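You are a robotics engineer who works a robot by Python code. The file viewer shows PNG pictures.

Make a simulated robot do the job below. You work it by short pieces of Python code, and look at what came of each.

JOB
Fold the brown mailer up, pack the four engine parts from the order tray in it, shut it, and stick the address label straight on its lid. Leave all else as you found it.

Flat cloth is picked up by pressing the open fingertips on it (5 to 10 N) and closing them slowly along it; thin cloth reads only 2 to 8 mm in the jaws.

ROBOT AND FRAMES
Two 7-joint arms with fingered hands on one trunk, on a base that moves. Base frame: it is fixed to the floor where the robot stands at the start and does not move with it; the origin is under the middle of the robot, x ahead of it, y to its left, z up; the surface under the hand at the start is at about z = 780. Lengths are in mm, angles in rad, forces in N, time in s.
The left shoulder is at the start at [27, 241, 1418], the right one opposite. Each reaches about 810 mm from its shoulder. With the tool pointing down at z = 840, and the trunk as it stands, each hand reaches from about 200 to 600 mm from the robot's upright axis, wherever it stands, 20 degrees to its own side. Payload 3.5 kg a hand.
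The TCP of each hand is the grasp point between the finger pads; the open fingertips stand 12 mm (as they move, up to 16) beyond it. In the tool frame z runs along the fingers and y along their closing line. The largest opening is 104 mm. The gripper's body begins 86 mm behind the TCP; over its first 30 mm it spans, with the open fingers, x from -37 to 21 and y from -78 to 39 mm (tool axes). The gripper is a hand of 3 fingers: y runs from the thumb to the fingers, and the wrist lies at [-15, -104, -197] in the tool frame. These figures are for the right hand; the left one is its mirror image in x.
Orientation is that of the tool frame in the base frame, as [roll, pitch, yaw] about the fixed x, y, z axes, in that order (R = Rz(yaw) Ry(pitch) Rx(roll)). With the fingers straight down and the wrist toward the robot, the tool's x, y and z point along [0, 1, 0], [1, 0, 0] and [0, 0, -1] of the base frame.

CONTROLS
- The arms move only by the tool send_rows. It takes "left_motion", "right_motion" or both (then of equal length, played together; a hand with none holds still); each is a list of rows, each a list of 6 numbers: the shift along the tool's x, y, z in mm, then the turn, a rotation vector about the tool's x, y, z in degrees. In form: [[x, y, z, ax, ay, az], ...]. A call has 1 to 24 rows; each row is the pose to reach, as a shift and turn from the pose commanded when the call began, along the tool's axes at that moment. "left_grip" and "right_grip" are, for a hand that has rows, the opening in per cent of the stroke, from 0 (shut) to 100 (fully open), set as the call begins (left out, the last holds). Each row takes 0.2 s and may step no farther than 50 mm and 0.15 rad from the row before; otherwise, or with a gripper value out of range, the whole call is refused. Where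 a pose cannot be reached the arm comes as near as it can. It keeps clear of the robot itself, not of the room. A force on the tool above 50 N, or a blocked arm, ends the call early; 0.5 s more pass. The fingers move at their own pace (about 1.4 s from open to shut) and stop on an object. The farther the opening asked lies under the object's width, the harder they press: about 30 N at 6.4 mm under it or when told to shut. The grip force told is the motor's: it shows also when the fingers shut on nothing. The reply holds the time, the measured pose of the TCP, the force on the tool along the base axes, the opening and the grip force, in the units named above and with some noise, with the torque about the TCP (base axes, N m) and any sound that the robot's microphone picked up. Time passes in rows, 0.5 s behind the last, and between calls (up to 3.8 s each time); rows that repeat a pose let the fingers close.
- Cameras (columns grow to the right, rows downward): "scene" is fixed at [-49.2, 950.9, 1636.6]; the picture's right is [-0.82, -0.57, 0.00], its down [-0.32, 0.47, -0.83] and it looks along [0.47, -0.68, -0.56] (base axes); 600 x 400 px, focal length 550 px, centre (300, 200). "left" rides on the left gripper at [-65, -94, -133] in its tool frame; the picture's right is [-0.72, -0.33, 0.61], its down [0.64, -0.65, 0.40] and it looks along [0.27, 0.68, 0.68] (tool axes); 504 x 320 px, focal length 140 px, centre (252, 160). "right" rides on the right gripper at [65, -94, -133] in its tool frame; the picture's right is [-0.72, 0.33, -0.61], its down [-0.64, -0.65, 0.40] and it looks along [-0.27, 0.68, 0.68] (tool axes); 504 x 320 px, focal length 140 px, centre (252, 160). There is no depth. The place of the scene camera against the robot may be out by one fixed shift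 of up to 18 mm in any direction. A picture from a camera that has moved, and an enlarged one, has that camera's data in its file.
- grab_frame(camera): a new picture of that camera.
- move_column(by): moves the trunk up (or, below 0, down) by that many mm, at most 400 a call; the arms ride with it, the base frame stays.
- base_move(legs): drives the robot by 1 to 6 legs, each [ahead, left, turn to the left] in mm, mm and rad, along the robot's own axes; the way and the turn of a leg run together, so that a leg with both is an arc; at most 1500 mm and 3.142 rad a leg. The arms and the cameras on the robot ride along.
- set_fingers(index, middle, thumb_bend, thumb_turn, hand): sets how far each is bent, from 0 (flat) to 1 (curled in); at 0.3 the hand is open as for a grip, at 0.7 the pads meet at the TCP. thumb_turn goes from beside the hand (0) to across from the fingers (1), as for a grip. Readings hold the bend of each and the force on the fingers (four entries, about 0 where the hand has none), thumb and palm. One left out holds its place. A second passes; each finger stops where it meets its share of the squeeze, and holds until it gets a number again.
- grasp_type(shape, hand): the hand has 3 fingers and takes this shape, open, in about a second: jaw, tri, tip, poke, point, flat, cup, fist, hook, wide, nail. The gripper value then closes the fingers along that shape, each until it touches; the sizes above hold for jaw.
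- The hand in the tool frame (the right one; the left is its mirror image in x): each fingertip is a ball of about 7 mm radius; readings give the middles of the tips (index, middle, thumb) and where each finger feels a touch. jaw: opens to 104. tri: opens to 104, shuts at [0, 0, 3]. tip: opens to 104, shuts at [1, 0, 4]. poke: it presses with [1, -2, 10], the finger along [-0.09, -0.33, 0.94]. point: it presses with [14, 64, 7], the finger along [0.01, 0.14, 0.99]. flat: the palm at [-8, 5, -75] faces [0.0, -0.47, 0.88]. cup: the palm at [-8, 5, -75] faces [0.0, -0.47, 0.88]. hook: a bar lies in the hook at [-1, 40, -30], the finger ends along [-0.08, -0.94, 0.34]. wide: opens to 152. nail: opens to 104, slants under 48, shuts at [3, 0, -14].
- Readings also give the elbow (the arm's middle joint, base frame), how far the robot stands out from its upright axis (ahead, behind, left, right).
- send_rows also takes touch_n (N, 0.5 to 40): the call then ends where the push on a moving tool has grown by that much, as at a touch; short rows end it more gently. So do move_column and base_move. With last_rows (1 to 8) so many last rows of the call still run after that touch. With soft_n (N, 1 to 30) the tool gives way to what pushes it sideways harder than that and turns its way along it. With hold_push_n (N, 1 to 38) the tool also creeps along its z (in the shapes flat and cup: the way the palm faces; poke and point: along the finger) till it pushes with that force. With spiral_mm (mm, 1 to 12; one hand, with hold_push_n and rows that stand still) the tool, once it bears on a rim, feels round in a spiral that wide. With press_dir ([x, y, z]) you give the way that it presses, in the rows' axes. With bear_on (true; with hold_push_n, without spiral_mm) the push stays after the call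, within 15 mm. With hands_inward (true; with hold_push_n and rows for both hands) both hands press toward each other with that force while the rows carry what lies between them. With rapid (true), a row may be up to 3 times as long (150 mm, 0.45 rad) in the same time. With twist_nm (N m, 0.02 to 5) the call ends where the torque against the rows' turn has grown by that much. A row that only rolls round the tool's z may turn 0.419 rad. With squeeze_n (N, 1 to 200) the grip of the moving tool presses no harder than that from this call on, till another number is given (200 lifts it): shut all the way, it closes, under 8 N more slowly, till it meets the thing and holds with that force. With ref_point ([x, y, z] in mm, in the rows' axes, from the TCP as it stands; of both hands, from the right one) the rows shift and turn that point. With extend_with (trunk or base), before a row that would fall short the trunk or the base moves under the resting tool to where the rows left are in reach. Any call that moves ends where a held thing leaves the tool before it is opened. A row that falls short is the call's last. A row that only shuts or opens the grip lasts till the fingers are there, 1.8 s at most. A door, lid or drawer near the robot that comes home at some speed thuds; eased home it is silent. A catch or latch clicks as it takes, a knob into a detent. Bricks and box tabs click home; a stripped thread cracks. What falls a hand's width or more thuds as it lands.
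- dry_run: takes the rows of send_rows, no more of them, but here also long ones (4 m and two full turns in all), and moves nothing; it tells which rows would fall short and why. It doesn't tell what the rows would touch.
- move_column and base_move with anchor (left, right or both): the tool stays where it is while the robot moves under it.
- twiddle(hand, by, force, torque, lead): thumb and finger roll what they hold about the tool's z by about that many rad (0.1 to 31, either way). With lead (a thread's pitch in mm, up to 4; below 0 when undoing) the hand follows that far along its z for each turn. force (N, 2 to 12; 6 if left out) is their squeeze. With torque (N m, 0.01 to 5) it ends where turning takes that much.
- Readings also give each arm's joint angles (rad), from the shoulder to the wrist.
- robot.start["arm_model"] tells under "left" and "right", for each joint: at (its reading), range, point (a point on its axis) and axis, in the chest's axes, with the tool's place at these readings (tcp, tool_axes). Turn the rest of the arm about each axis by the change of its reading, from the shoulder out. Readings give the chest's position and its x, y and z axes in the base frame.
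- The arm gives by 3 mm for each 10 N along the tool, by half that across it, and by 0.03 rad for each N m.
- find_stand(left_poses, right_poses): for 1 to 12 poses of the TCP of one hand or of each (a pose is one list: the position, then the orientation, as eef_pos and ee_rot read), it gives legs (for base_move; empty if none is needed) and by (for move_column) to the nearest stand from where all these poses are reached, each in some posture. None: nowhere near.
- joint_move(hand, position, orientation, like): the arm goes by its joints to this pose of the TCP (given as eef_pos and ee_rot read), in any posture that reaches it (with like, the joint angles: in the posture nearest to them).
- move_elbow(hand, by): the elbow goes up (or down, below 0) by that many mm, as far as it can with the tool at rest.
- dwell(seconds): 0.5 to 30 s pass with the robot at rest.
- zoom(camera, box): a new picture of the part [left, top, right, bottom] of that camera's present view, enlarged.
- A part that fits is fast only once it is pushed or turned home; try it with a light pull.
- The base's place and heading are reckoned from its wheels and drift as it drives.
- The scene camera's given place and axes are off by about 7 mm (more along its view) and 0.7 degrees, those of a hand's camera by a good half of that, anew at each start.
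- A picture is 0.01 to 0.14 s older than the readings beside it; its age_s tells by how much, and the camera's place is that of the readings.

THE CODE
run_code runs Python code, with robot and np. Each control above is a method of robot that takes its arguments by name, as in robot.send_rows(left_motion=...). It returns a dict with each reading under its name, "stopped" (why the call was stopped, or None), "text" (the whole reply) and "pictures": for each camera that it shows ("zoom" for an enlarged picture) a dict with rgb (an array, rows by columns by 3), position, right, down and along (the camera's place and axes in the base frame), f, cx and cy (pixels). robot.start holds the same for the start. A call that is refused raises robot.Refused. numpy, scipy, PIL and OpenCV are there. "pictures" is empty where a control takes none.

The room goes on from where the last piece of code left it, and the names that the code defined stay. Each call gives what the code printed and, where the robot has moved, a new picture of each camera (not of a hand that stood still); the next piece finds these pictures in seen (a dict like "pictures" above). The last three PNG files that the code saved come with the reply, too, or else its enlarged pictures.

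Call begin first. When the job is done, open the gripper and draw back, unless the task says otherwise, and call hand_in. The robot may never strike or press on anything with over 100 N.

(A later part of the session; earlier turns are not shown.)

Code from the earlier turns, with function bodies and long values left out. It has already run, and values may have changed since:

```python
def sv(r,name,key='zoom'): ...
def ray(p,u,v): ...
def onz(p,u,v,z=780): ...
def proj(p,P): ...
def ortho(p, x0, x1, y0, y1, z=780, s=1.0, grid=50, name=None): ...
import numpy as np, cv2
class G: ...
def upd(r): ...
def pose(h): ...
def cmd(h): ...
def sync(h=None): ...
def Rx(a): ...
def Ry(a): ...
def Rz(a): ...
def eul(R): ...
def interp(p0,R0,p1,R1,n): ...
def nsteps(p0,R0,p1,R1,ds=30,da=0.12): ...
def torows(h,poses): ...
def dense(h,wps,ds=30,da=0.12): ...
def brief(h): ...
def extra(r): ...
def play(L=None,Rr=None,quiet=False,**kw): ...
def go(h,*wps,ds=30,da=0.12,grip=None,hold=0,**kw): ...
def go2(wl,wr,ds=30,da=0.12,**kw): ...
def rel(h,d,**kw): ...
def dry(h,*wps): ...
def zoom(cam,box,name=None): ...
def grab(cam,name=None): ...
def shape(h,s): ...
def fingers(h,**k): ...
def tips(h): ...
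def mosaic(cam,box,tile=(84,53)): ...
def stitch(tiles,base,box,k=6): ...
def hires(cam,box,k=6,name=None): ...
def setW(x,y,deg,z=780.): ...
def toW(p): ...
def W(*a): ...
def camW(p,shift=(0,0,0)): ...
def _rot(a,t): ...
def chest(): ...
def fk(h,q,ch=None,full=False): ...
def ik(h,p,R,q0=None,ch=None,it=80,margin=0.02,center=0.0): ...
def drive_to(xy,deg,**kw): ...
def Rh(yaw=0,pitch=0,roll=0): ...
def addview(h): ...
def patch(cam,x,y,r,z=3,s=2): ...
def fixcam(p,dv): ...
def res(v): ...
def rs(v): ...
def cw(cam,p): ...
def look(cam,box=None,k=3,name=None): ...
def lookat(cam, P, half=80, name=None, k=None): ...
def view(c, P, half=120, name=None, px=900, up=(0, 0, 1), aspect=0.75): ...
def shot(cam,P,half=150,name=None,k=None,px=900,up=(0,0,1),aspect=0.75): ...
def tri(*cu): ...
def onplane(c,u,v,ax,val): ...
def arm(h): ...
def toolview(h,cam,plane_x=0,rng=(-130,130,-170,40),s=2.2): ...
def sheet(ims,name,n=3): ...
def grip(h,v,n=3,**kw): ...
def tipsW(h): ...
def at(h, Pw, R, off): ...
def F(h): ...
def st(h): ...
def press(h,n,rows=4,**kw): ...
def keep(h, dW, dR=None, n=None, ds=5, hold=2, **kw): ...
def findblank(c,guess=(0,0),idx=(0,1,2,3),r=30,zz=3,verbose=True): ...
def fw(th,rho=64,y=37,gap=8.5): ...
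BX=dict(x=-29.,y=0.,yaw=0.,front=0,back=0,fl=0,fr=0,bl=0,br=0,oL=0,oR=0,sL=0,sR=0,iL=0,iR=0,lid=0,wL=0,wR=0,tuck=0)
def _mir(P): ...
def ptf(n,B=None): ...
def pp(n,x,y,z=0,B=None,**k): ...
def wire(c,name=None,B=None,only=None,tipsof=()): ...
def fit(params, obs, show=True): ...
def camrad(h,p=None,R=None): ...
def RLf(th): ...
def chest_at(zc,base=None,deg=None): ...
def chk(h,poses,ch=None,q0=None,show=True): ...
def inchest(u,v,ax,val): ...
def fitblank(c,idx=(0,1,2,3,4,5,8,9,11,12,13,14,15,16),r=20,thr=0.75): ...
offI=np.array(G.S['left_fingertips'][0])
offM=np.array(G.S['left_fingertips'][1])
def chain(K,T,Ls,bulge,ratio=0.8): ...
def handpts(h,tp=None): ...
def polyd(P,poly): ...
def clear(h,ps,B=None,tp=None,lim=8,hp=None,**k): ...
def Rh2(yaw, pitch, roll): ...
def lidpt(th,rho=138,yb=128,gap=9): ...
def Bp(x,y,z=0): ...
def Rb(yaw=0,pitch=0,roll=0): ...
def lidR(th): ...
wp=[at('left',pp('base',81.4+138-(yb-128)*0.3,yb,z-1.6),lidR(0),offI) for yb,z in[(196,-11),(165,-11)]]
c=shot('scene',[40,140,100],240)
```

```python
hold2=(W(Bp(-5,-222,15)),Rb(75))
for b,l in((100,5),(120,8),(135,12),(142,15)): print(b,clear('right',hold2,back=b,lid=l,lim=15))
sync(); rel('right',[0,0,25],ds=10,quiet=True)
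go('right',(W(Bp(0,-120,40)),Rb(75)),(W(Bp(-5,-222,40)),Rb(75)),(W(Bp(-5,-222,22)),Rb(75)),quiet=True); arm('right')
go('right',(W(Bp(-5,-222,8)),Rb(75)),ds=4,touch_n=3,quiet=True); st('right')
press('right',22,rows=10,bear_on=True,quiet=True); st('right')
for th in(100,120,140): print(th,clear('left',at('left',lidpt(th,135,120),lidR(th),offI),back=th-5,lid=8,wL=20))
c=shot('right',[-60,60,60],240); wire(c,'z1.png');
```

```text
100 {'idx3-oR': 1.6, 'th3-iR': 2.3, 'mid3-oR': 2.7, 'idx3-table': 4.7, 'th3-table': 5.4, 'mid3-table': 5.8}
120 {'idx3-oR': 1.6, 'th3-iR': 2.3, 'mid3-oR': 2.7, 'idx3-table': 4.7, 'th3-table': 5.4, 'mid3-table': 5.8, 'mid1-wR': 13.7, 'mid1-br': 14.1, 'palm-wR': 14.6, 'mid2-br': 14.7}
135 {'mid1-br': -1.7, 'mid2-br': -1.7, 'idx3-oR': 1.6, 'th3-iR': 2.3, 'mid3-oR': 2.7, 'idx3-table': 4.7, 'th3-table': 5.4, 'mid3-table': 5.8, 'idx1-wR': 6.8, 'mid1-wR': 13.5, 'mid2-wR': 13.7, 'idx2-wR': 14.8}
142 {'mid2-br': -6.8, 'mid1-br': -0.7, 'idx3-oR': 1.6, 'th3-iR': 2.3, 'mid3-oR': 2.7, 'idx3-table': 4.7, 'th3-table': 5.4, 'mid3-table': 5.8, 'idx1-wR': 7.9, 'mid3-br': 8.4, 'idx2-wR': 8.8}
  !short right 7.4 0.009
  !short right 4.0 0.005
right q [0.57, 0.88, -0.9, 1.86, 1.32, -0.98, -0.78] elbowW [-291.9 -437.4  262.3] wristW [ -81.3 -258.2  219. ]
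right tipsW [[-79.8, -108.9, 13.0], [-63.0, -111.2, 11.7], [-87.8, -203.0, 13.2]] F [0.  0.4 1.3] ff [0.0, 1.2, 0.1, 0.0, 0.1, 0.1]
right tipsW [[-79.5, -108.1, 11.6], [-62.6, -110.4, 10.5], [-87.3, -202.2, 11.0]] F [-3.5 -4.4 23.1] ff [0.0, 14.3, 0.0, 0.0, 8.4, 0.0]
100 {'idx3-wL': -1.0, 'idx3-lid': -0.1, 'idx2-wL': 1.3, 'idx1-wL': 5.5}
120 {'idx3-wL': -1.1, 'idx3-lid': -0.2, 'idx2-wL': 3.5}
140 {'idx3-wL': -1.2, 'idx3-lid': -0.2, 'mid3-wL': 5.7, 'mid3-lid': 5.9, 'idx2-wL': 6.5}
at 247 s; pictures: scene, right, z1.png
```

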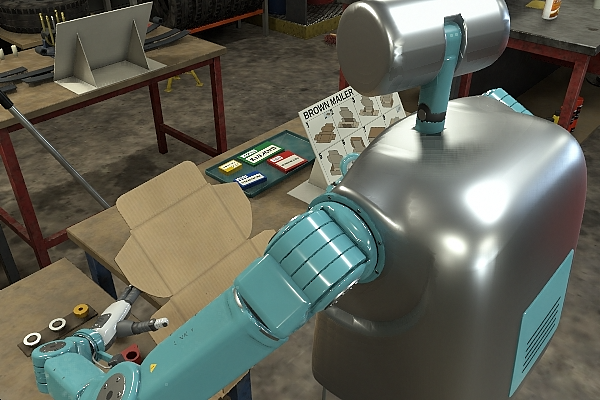

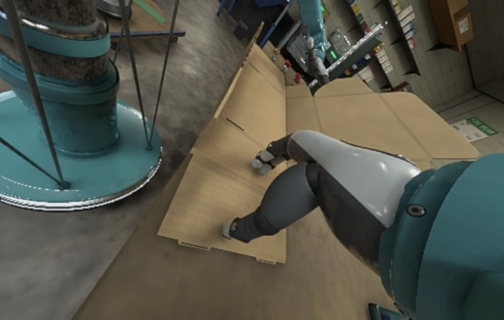

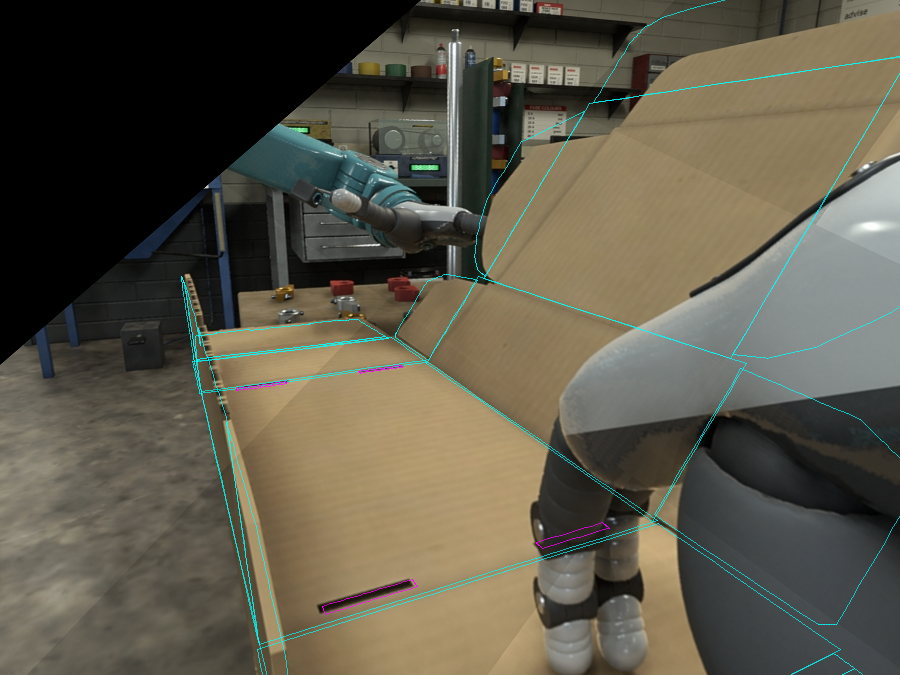

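```python
def lidR2(th): return Rh2(np.interp(th,[45,90,140],[-64,-76,-70]),np.interp(th,[45,90,140],[30,25,12]),np.interp(th,[45,90],[-28,-20]))
def lp2(th): return lidpt(th,138,np.interp(th,[45,90,120],[128,112,108]))
for ths in([52,65,78,90],[102,114,125]):
    go('left',*[at('left',lp2(th),lidR2(th),offI) for th in ths],ds=8,hold=2,quiet=True); st('left'); st('right')
BX.update(back=120,lid=8,wL=15)
c=shot('right',[-60,60,90],260); wire(c,'z1.png')
c=shot('left',[-60,60,60],200); wire(c,'z2.png');
```

```text
left tipsW [[-21.1, 190.2, 140.3], [1.9, 186.5, 133.5], [-154.0, 287.4, 171.9]] F [ 2.   1.7 -0.7] ff [1.8, 0.0, 0.0, 0.1, 0.0, 0.0]
right tipsW [[-79.4, -108.3, 11.9], [-62.6, -110.6, 10.8], [-87.1, -202.4, 11.0]] F [-4.2 -5.7 22.2] ff [0.1, 15.6, 0.1, 0.0, 7.0, 0.0]
left tipsW [[-99.4, 175.7, 123.2], [-77.7, 176.2, 114.4], [-238.6, 257.2, 173.6]] F [1.7 0.2 0.6] ff [1.5, 0.0, 0.1, 0.0, 0.0, 0.1]
right tipsW [[-79.2, -108.2, 11.9], [-62.4, -110.5, 10.8], [-86.9, -202.3, 11.2]] F [-4.1 -3.9 22.6] ff [0.1, 14.4, 0.0, 0.1, 8.2, 0.0]
at 253 s; pictures: scene, left, z1.png, z2.png
```

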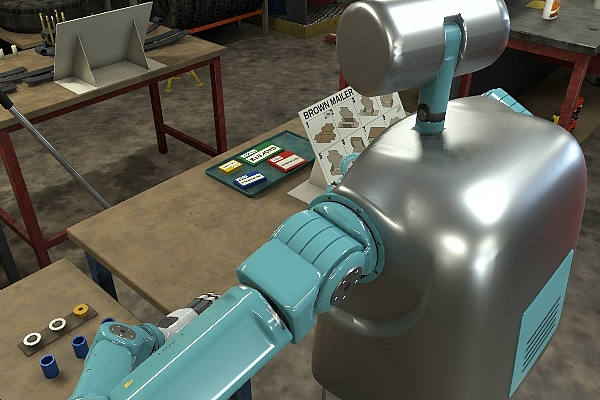

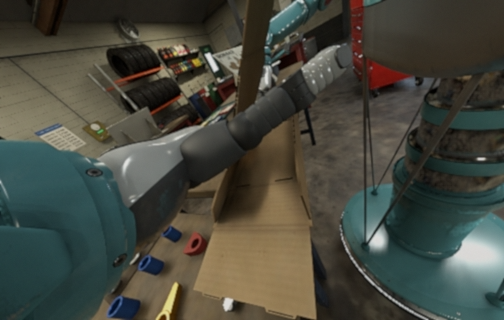

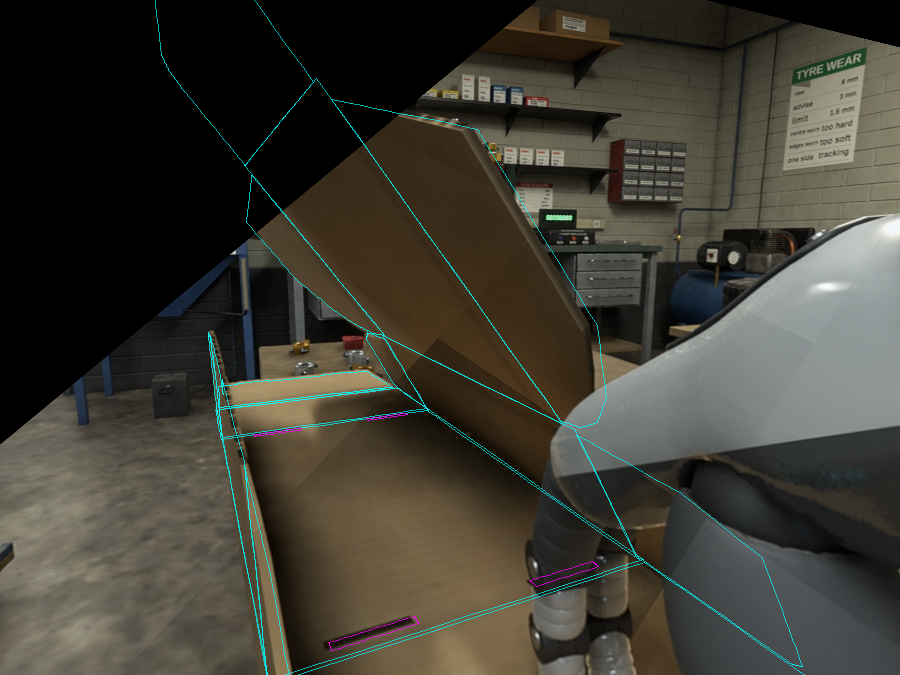

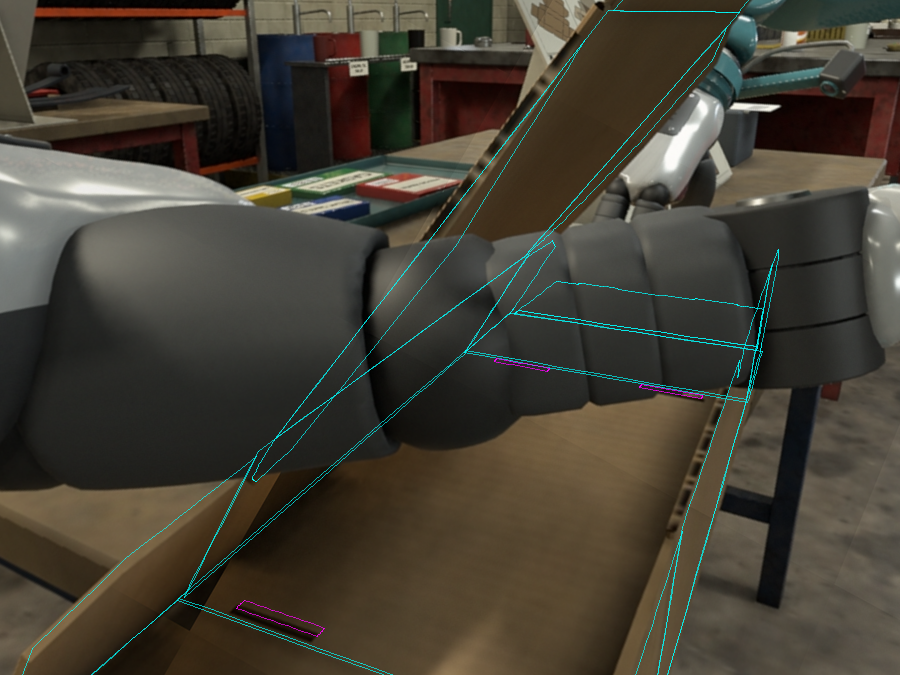

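```python
go('left',*[at('left',lp2(th),lidR2(th),offI) for th in (131,136)],ds=5,hold=4,quiet=True); st('left'); st('right')
BX.update(back=132,lid=6)
c=shot('right',[-60,60,90],260); wire(c,'z1.png')
go('left',*[at('left',lp2(th),lidR2(th),offI) for th in (122,108,94,80,72)],ds=8,hold=3,quiet=True); st('left')
BX.update(back=90,lid=0)
c2=shot('right',[-40,60,110],260); wire(c2,'z2.png')
c3=shot('scene',[0,100,150],240); wire(c3,'z3.png');
```

```text
left tipsW [[-120.8, 172.2, 106.1], [-98.7, 173.1, 96.8], [-259.8, 248.3, 163.0]] F [1.2 0.1 0.2] ff [1.3, 0.1, 0.0, 0.0, 0.0, 0.0]
right tipsW [[-80.3, -108.4, 11.7], [-63.4, -110.7, 10.6], [-87.9, -202.5, 11.0]] F [-3.2 -3.2 22.6] ff [0.1, 13.9, 0.0, 0.0, 8.3, 0.1]
left tipsW [[20.0, 200.8, 129.5], [44.2, 199.7, 120.9], [-119.4, 286.0, 162.8]] F [ 0.1 -0.4  0.2] ff [0.0, 0.0, 0.0, 0.1, 0.0, 0.0]
at 262 s; pictures: scene, left, z1.png, z2.png, z3.png
```

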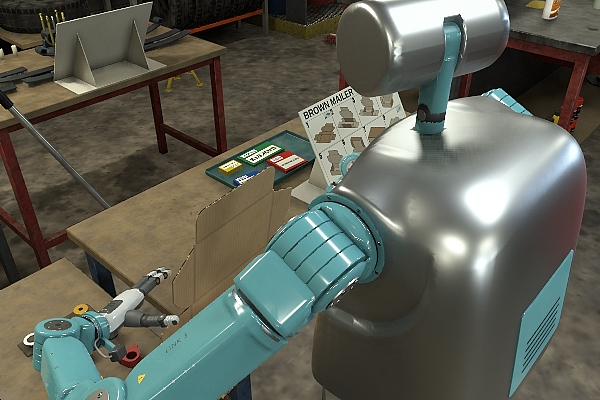

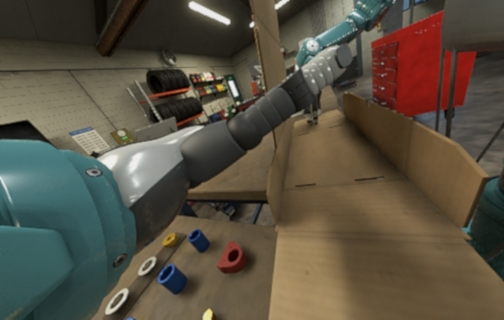

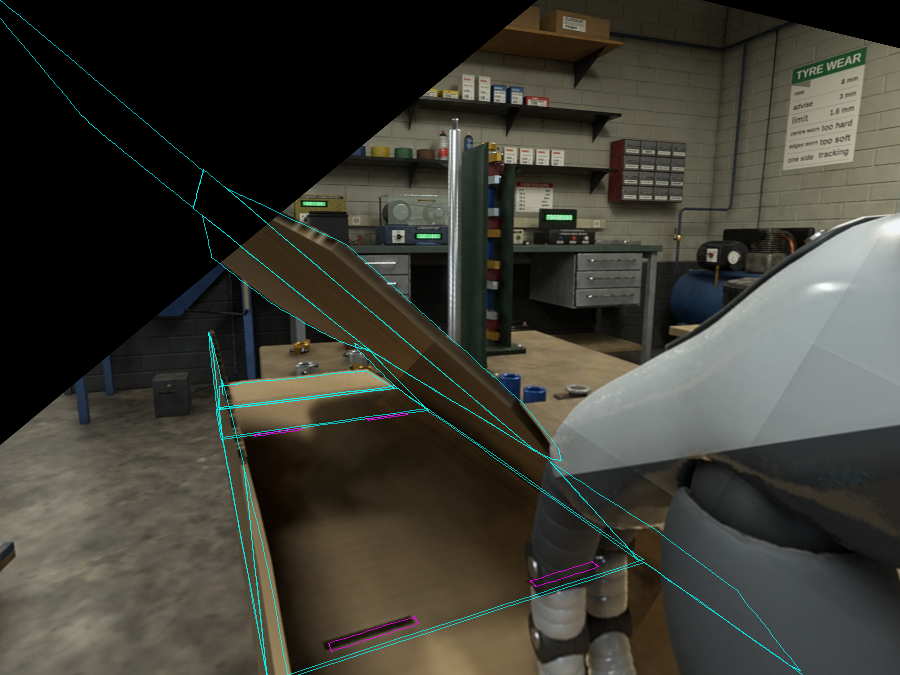

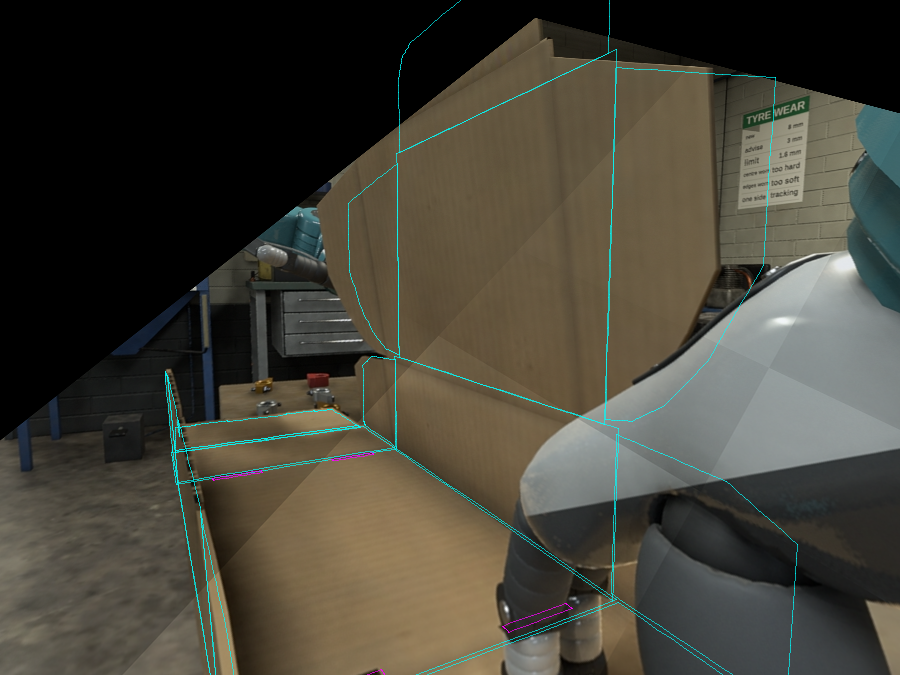

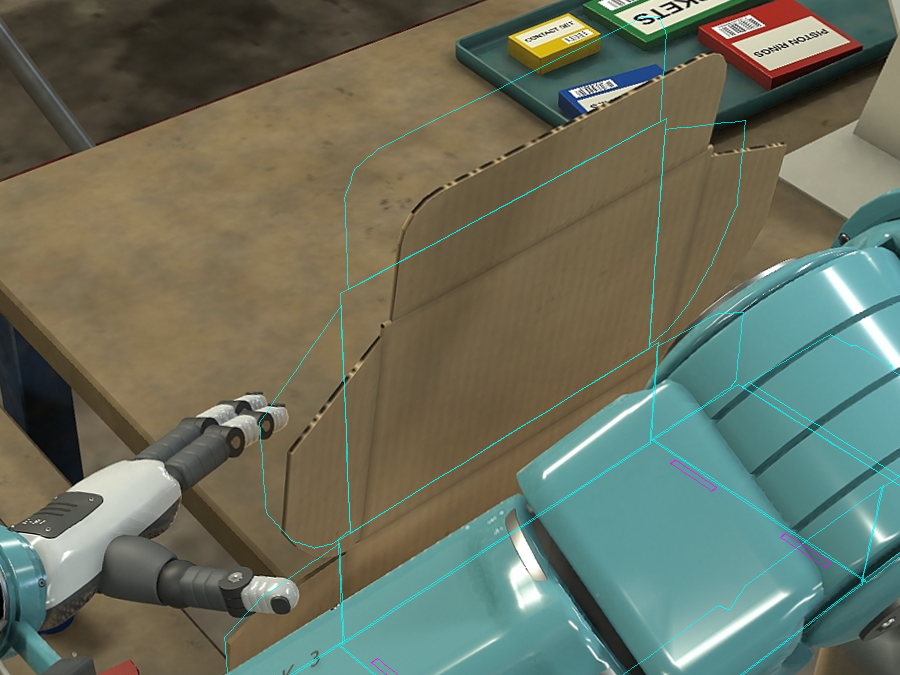

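```python
BX.update(back=96,lid=2,wL=10)
fit(['back','lid','wL','wR'],[(c3,384,324,'lid',318.3,114.3),(c3,712,146,'lid',318.3,-114.3),(c3,289,453,'wL',287,182.6),(c3,285,532,'wL',229,182.6),(c3,785,145,'wR',287,-182.6),(c2,551,40,'lid',318.3,-114.3),(c2,711,68,'wR',287,-182.6),(c2,719,268,'wR',229,-182.6),(c2,390,356,'back',160,122.5),(c2,356,365,'bl',141.5,199.3)])
wire(c2,'z2.png'); wire(c3,'z3.png')
c=shot('left',[-40,100,80],200); wire(c,'z1.png');
```

```text
{'back': 94.7, 'lid': 4.6, 'wL': 11.8, 'wR': 2.6} resid mm [ 0.3  2.  -0.8  0.1  0.3  0.4 -1.   0.6  0.6  0.5  1.8 -0.1  0.2  0.4  0.9  0.6 -1.9  0.8  1.8  0.8]
at 262 s; pictures: z2.png, z3.png, z1.png
```

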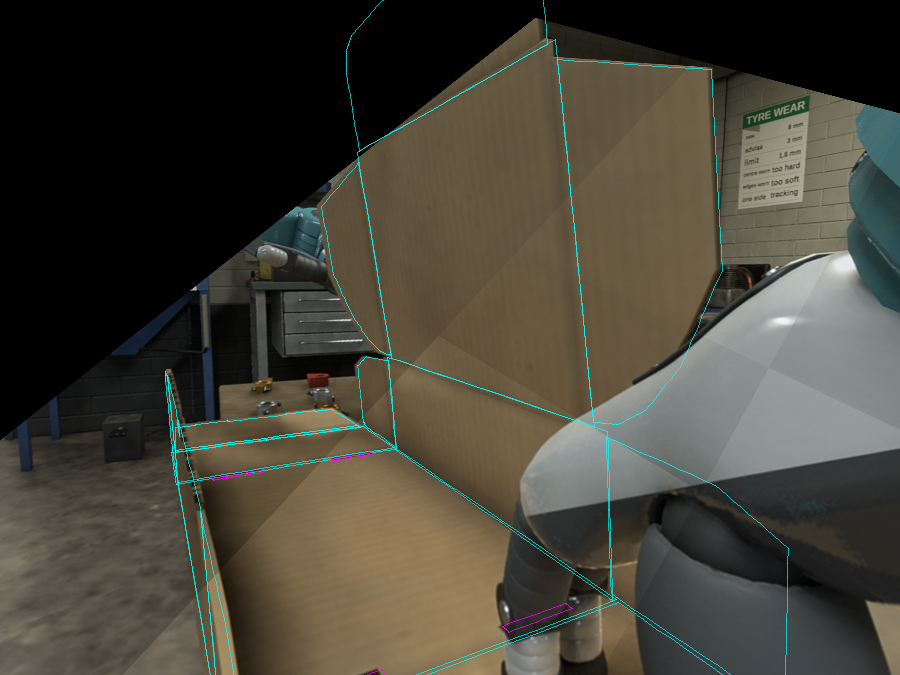

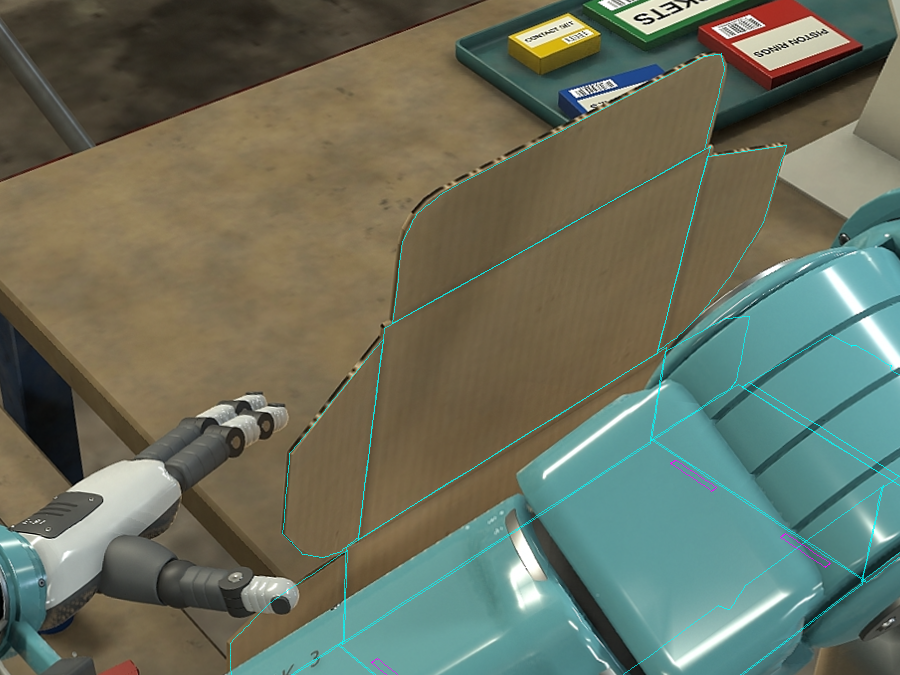

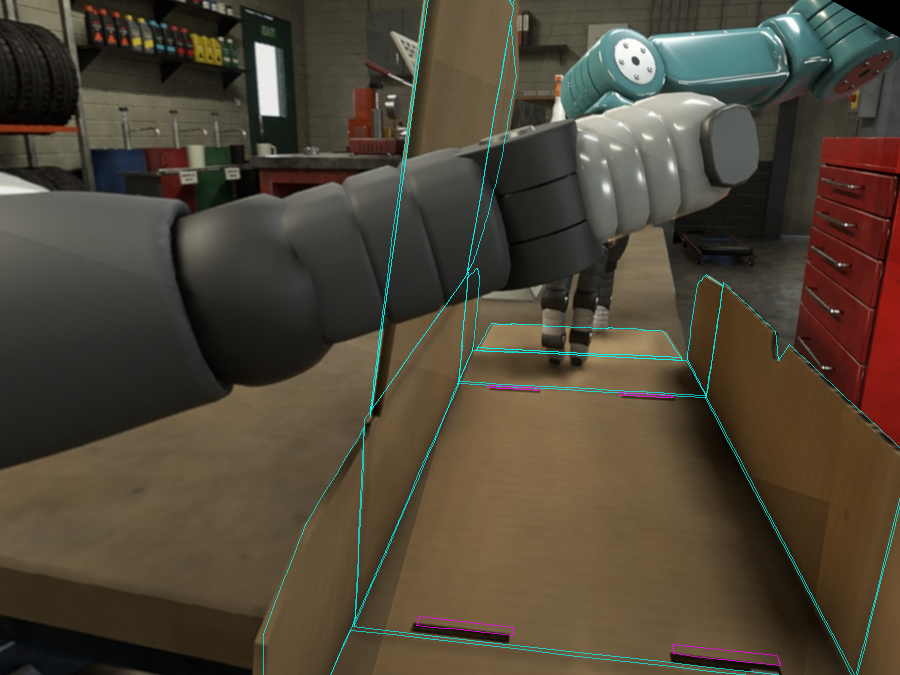

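```python
RL=Rh2(-55,25,-15)
def lidfront(th,rho=215,yb=95,gap=9): return pp('back',81.4+rho,yb,gap,back=th)
wp=[at('left',Bp(110,215,150),lidR2(72),offI),at('left',Bp(60,240,200),RL,offM),at('left',Bp(-10,225,215),RL,offM),at('left',lidfront(108),RL,offM)]
for w in dense('left',wp): 
    c=clear('left',w,lim=10)
    if c: print(c)
go('left',*wp,quiet=True); st('left'); arm('left')
for ths in([98,88,78],[70,62]):
    go('left',*[at('left',lidfront(th),RL,offM) for th in ths],ds=8,hold=2,quiet=True); st('left')
c1=shot('scene',[40,100,150],240); wire(c1,'z1.png',B=dict(BX,back=70,lid=-10))
go('left',*[at('left',lidfront(th),RL,offM) for th in (75,90,104)],ds=10,hold=3,quiet=True); st('left')
c3=shot('scene',[0,100,150],240); wire(c3,'z3.png')
c2=shot('right',[-40,60,110],260); wire(c2,'z2.png');
```

```text
left tipsW [[-127.8, 156.1, 209.9], [-104.0, 161.7, 203.9], [-287.1, 202.6, 231.8]] F [-0.2  0.7  0.5] ff [0.0, 0.0, 0.0, 0.0, 0.1, 0.1]
left q [-0.66, 1.0, 0.22, 2.44, 1.56, -0.58, -0.56] elbowW [-494.1  518.2  311.3] wristW [-253.3  380.1  274.9]
left tipsW [[-18.7, 166.6, 222.2], [5.1, 172.1, 215.9], [-177.6, 213.9, 245.2]] F [-0.3  0.1  0. ] ff [0.0, 0.1, 0.0, 0.1, 0.0, 0.0]
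left tipsW [[41.1, 174.9, 203.3], [64.8, 180.7, 197.2], [-118.4, 220.5, 225.5]] F [0.2 0.2 0.7] ff [0.0, 0.3, 0.1, 0.0, 0.1, 0.0]
left tipsW [[-113.5, 159.8, 215.7], [-89.7, 165.3, 209.6], [-272.7, 206.7, 237.4]] F [0.5 0.3 1.2] ff [0.0, 0.1, 0.0, 0.0, 0.0, 0.0]
at 276 s; pictures: scene, left, z1.png, z3.png, z2.png
```

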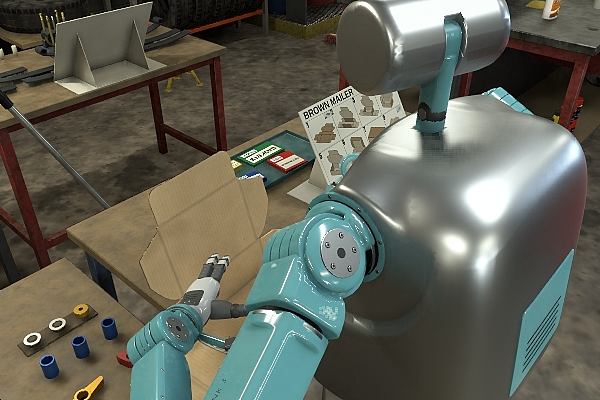

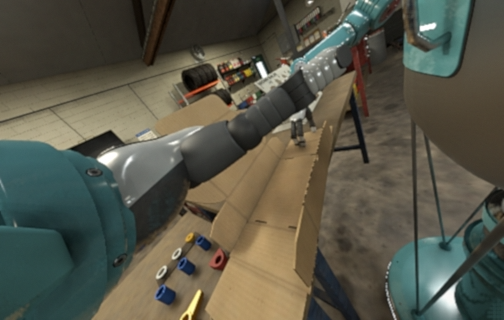

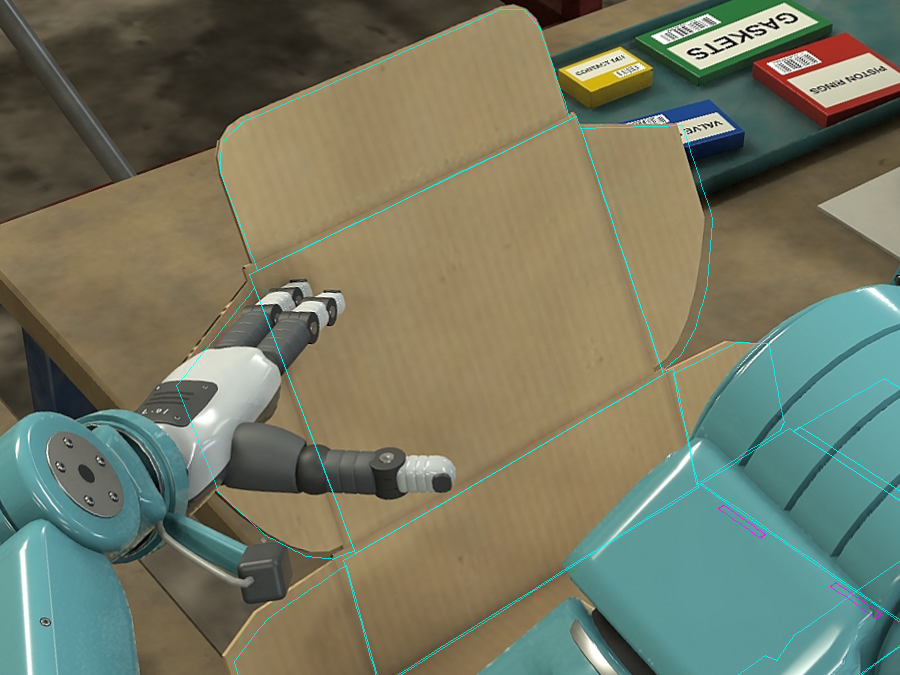

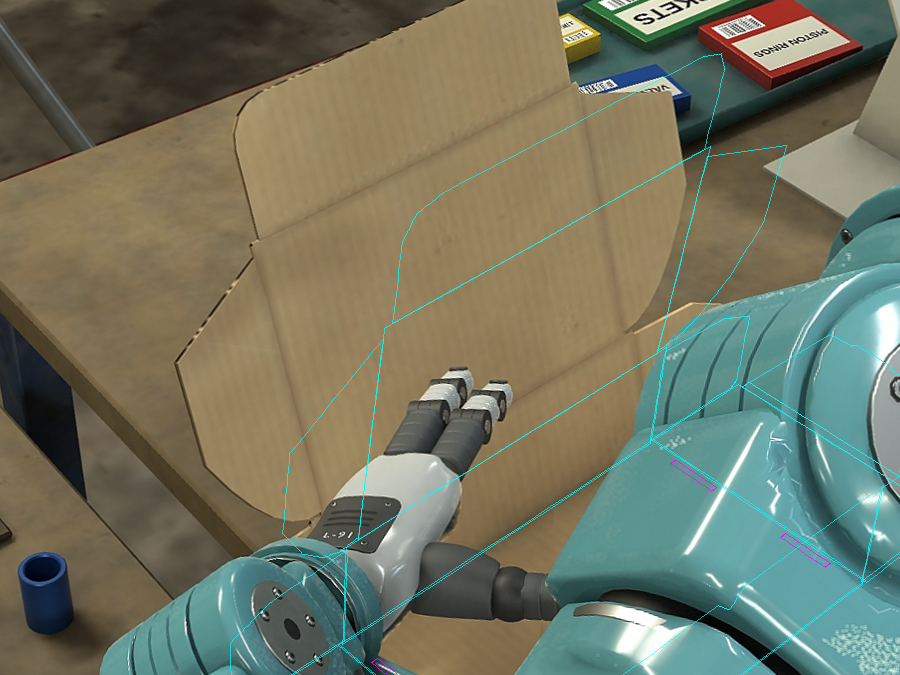

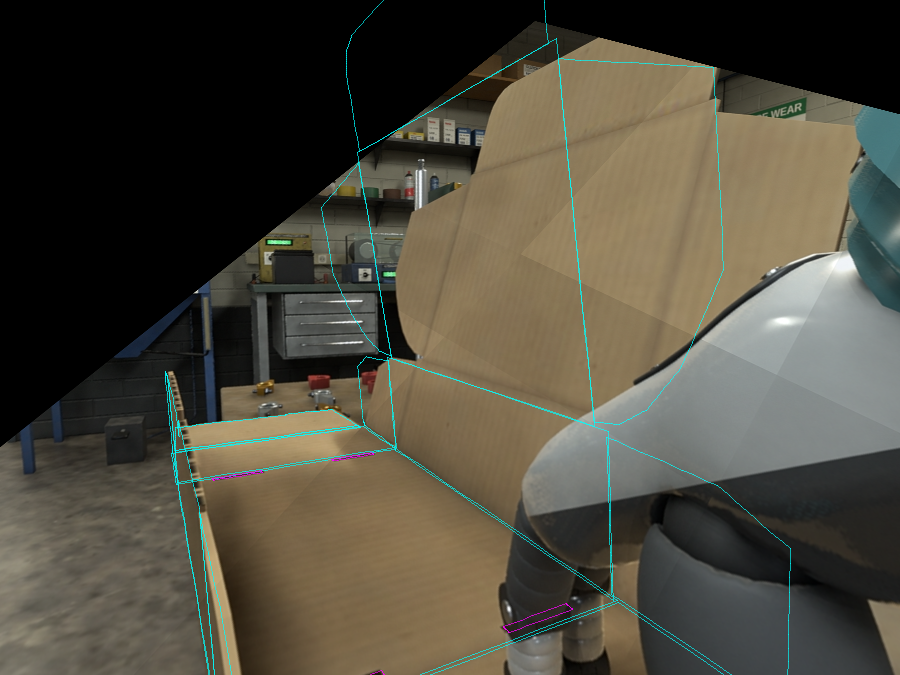

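```python
BX.update(back=75,lid=0)
fit(['back','lid','wL','wR'],[(c3,251,243,'lid',318.3,114.3),(c3,578,83,'lid',318.3,-114.3),(c3,176,363,'wL',287,182.6),(c3,205,465,'wL',229,182.6),(c3,671,92,'wR',287,-182.6),(c3,686,182,'wR',229,-182.6),(c3,628,332,'lid',160,-114.3),(c2,718,99,'lid',318.3,-114.3),(c2,414,211,'wL',287,182.6),(c2,418,359,'back',160,122.5)])
wire(c2,'z2.png'); wire(c3,'z3.png');
```

```text
{'back': 75.2, 'lid': -2.7, 'wL': 10.8, 'wR': 1.2} resid mm [ 1.4  3.1 -1.1  0.9  0.1  2.   0.6  2.2 -0.4  0.4  0.   1.3 -2.4  2.2  1.7 -0.3  0.4  2.1 -0.6 -1. ]
at 276 s; pictures: z2.png, z3.png
```

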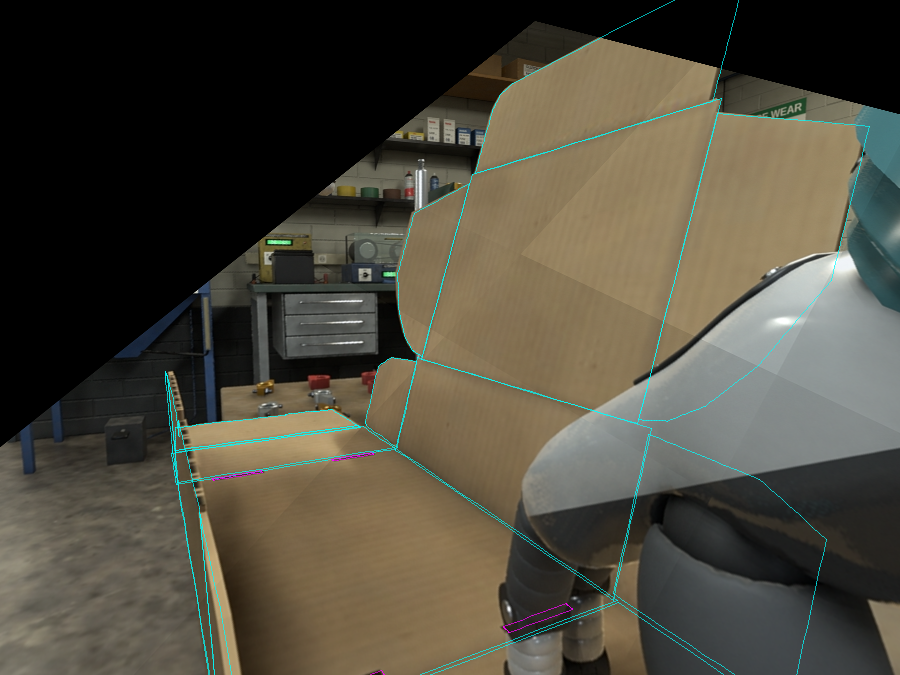

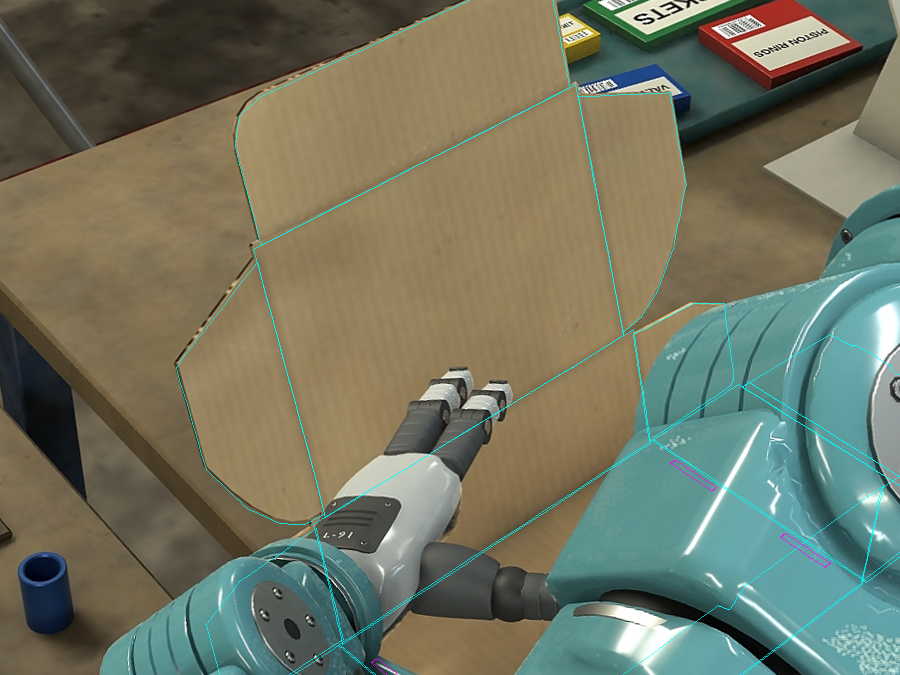

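```python
go('left',at('left',Bp(20,260,170),Rh2(-65,20,0),offM),quiet=True)
shape('left','point'); offP=np.array(G.S['left_fingertips'][0])
def earpt(n,a,rho=60,hh=36,gap=9,**k):
    sx=1 if n[0]=='b' else -1; sy=1 if n[1]=='l' else -1
    return pp(n,sx*(81.4+hh),sy*(121.6+rho),-gap,**dict({n:a},**k))
def earR(a): return Rb(np.interp(a,[0,60,132],[-80,-72,-70]),np.interp(a,[0,90,132],[25,20,12]))
P=[]
for a in(-8,0,20,45,70,90,110,132):
    ps=at('left',earpt('bl',a,back=80),earR(a),offP); P.append(ps); print(a,earpt('bl',a,back=80),clear('left',ps,bl=max(a,0),back=80))
chk('left',P);
```

```text
left point [[-13.9, 63.4, -1.1], [10.0, -7.6, -54.3], [-19.7, 24.4, -19.9]] [0.27, 0.98, 0.94, 0.7] 
-8 [-14.5 255.7  34.1] {'idx2-bl': 1.0, 'idx1-bl': 4.2, 'idx3-bl': 4.7}
0 [-22.8 256.7  35.5] {'idx2-bl': -5.9, 'idx3-bl': -3.6, 'idx1-bl': 2.6}
20 [-43.3 254.   39.1] {'idx2-bl': -0.9, 'idx3-bl': -0.3, 'idx1-bl': 6.3}
45 [-65.7 240.9  43.3] {'idx3-bl': 0.5, 'idx2-bl': 3.1}
70 [-80.5 219.4  46.3] {'idx3-bl': 0.5, 'idx2-bl': 6.5}
90 [-85.  198.8  47.5] {'idx3-bl': 0.5}
110 [-82.3 177.9  47.4] {'idx3-bl': 0.5}
132 [-71.4 157.6  45.8] {'idx3-bl': 0.5, 'idx2-bl': 7.5}
[(0, np.float64(0.0)), (0, np.float64(0.0)), (0, np.float64(0.0)), (0, np.float64(0.0)), (0, np.float64(0.0)), (0, np.float64(0.0)), (0, np.float64(0.0)), (0, np.float64(0.0))]
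at 279 s; pictures: scene, left
```

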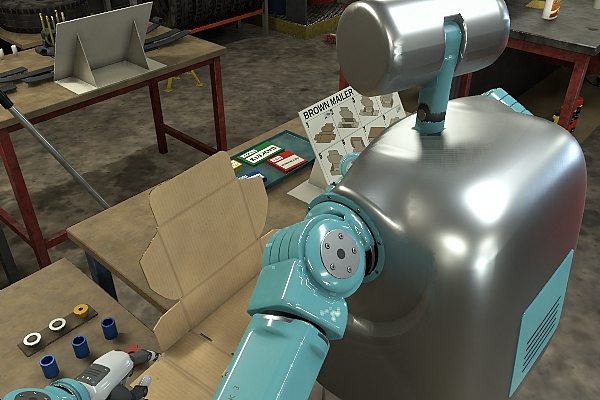

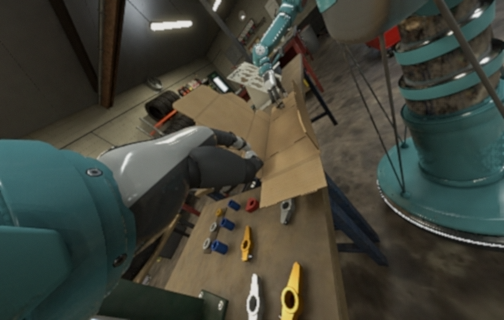

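```python
def bk(a): return np.interp(a,[0,30,90],[75,80,82])
wp=[at('left',Bp(120,235,90),earR(0),offP),at('left',Bp(125,215,40),earR(0),offP),at('left',earpt('bl',-22,back=75),earR(0),offP)]
for w in dense('left',wp):
    c=clear('left',w,lim=5)
    if c: print(c)
go('left',*wp,ds=20,quiet=True); st('left'); arm('left')
for aa in([-5,12,30,45],[60,75,90],[105,118,132]):
    go('left',*[at('left',earpt('bl',a,back=bk(a)),earR(a),offP) for a in aa],ds=6,hold=2,quiet=True); st('left')
c1=shot('right',[-60,170,50],130); wire(c1,'z1.png',B=dict(BX,back=82,bl=132))
go('left',*[at('left',earpt('bl',a,back=82),earR(a),offP) for a in (115,98,80,68)],ds=8,hold=3,quiet=True); st('left')
BX.update(bl=90,back=80)
c2=shot('right',[-40,150,90],180); wire(c2,'z2.png')
c3=shot('left',[-60,150,40],120); wire(c3,'z3.png');
```

```text
left tipsW [[1.6, 252.4, 26.8], [1.4, 342.4, 49.0], [-12.8, 289.4, 37.6]] F [-0.3  0.2  0.2] ff [0.1, 0.0, 0.0, 0.0, 0.0, 0.1]
left q [0.47, 0.68, -0.36, 1.06, 1.9, -1.28, -1.72] elbowW [-297.5  444.6  226. ] wristW [-35.7 485.5 135.6]
left tipsW [[-66.9, 240.3, 43.9], [-77.1, 328.9, 69.5], [-85.3, 275.0, 56.4]] F [ 1.3  1.2 -0.3] ff [1.2, 0.0, 0.1, 0.1, 0.0, 0.1]
left tipsW [[-87.6, 196.5, 46.8], [-101.8, 285.0, 74.5], [-107.7, 231.4, 59.5]] F [-0.9  0.8  0. ] ff [0.6, 0.0, 0.0, 0.0, 0.0, 0.0]
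left tipsW [[-74.5, 158.6, 44.6], [-88.1, 241.8, 86.3], [-94.1, 190.5, 64.6]] F [ 0.   0.5 -0.4] ff [1.1, 0.0, 0.0, 0.1, 0.0, 0.0]
left tipsW [[-80.1, 219.4, 41.7], [-94.0, 307.9, 70.0], [-100.3, 254.1, 55.5]] F [-0.1  0.3 -0.2] ff [0.0, 0.0, 0.1, 0.0, 0.0, 0.0]
at 295 s; pictures: scene, left, z1.png, z2.png, z3.png
```

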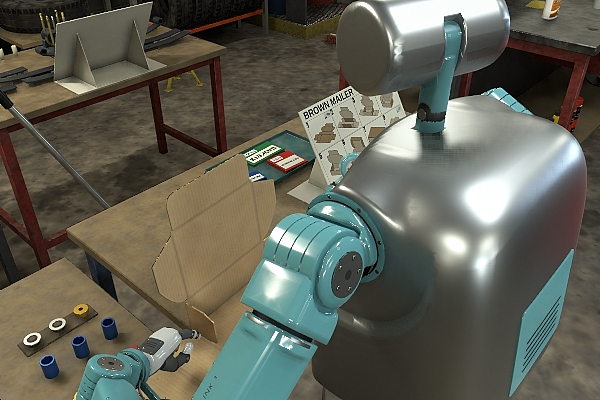

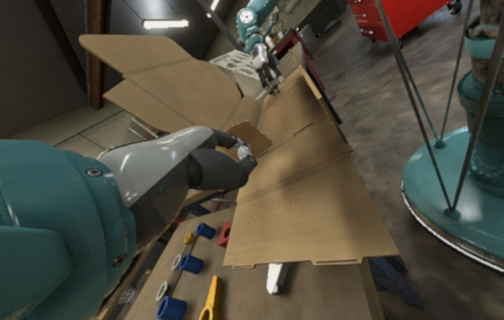

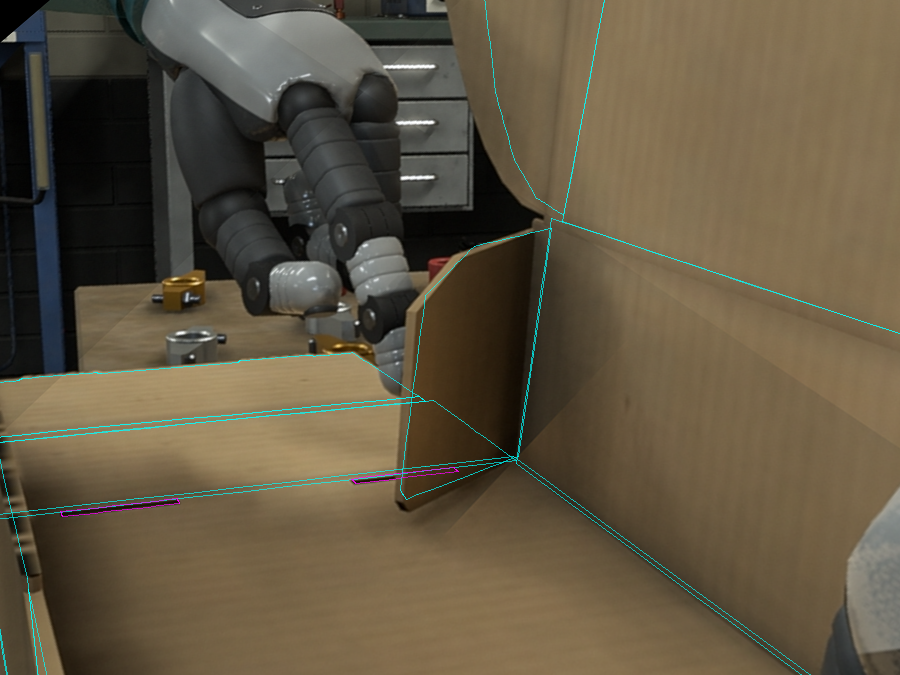

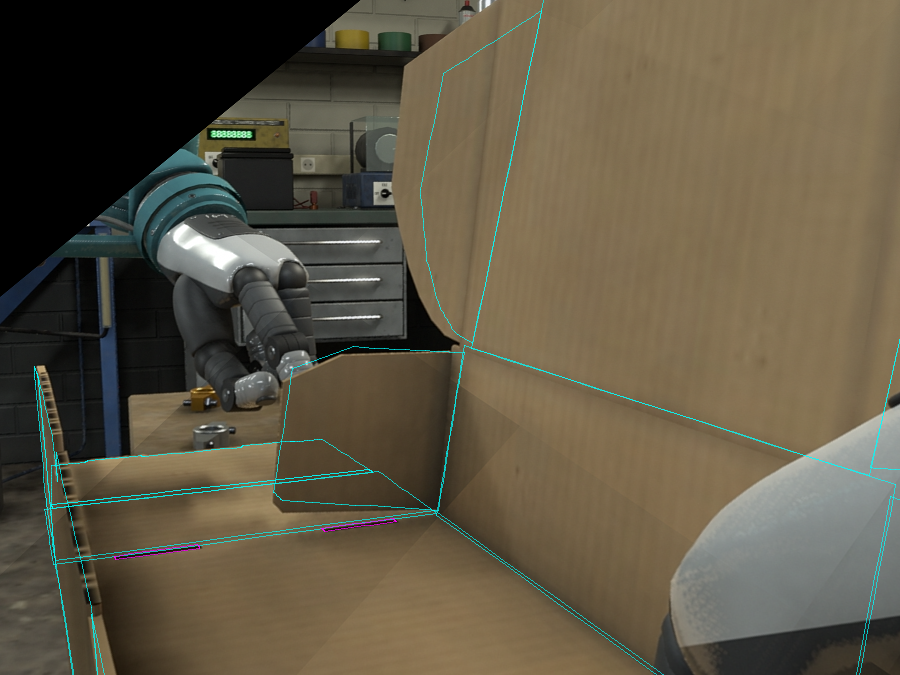

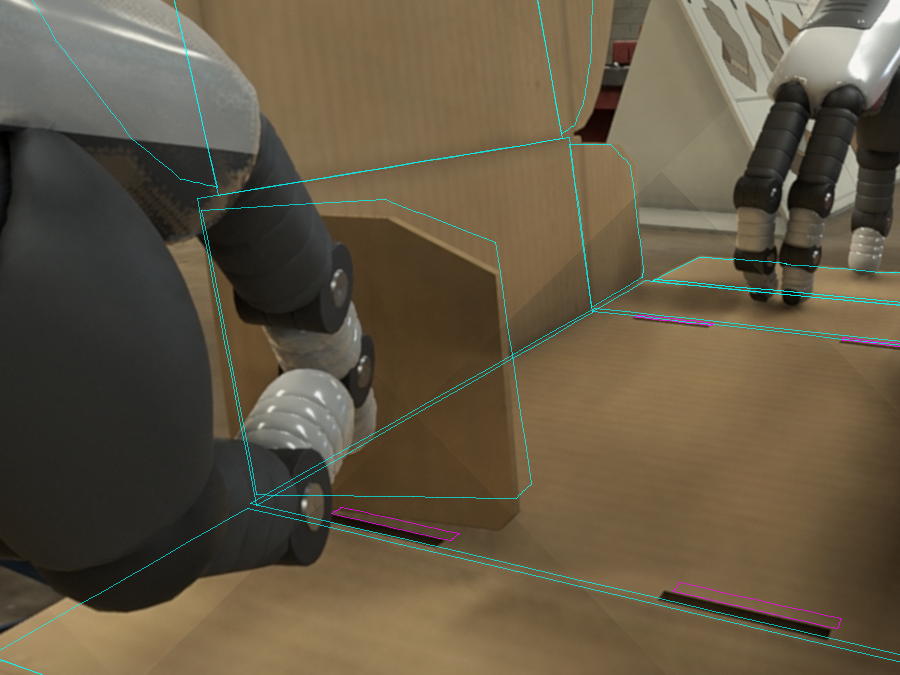

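```python
fit(['back','bl','lid'],[(c2,281,380,'bl',141.5,199.3),(c2,340,355,'bl',153.5,174),(c2,274,503,'bl',88,199.3),(c3,497,272,'bl',141.5,199.3),(c3,390,216,'bl',153.5,174),(c2,406,67,'wL',287,182.6),(c2,455,346,'back',160,122.5)])
def earRf(a): return Rb(np.interp(a,[0,60,132],[-78,-80,-88]),np.interp(a,[0,90,132],[22,18,10]))
P=[]
for a in(-22,0,20,45,70,90,110,132):
    ps=at('left',earpt('fl',a,hh=34),earRf(a),offP); P.append(ps); print(a,earpt('fl',a,hh=34),clear('left',ps,fl=max(a,0)),camrad('left',*ps))
chk('left',P);
```

```text
{'back': 83.7, 'bl': 85.8, 'lid': 0.3} resid mm [-0.7 -1.2 -0.1 -1.  -2.3 -1.2  1.2 -0.5  1.3 -0.1 -0.   0.6 -0.4 -0.5]
-22 [-230.7  227.    34.5] {} (397, 474)
0 [-209.8  237.    35.3] {'idx3-fl': 0.2, 'idx2-fl': 0.7, 'idx1-fl': 7.7} (414, 491)
20 [-188.8  238.6   36. ] {'idx3-fl': 0.2, 'idx2-fl': 4.6} (424, 503)
45 [-163.9  230.5   36.8] {'idx3-fl': 0.2} (429, 508)
70 [-144.7  212.6   37.4] {'idx3-fl': 0.3} (427, 507)
90 [-135.9  193.5   37.7] {'idx3-fl': 0.4} (421, 501)
110 [-134.2  172.5   37.7] {'idx3-fl': 0.5} (408, 486)
132 [-140.8  150.3   37.3] {'idx3-fl': 0.7, 'idx2-fl': 7.6} (389, 464)
[(0, np.float64(0.0)), (0, np.float64(0.0)), (0, np.float64(0.0)), (0, np.float64(0.0)), (0, np.float64(0.0)), (0, np.float64(0.0)), (0, np.float64(0.0)), (0, np.float64(0.0))]
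at 295 s; pictures: none, as the robot has not moved
```

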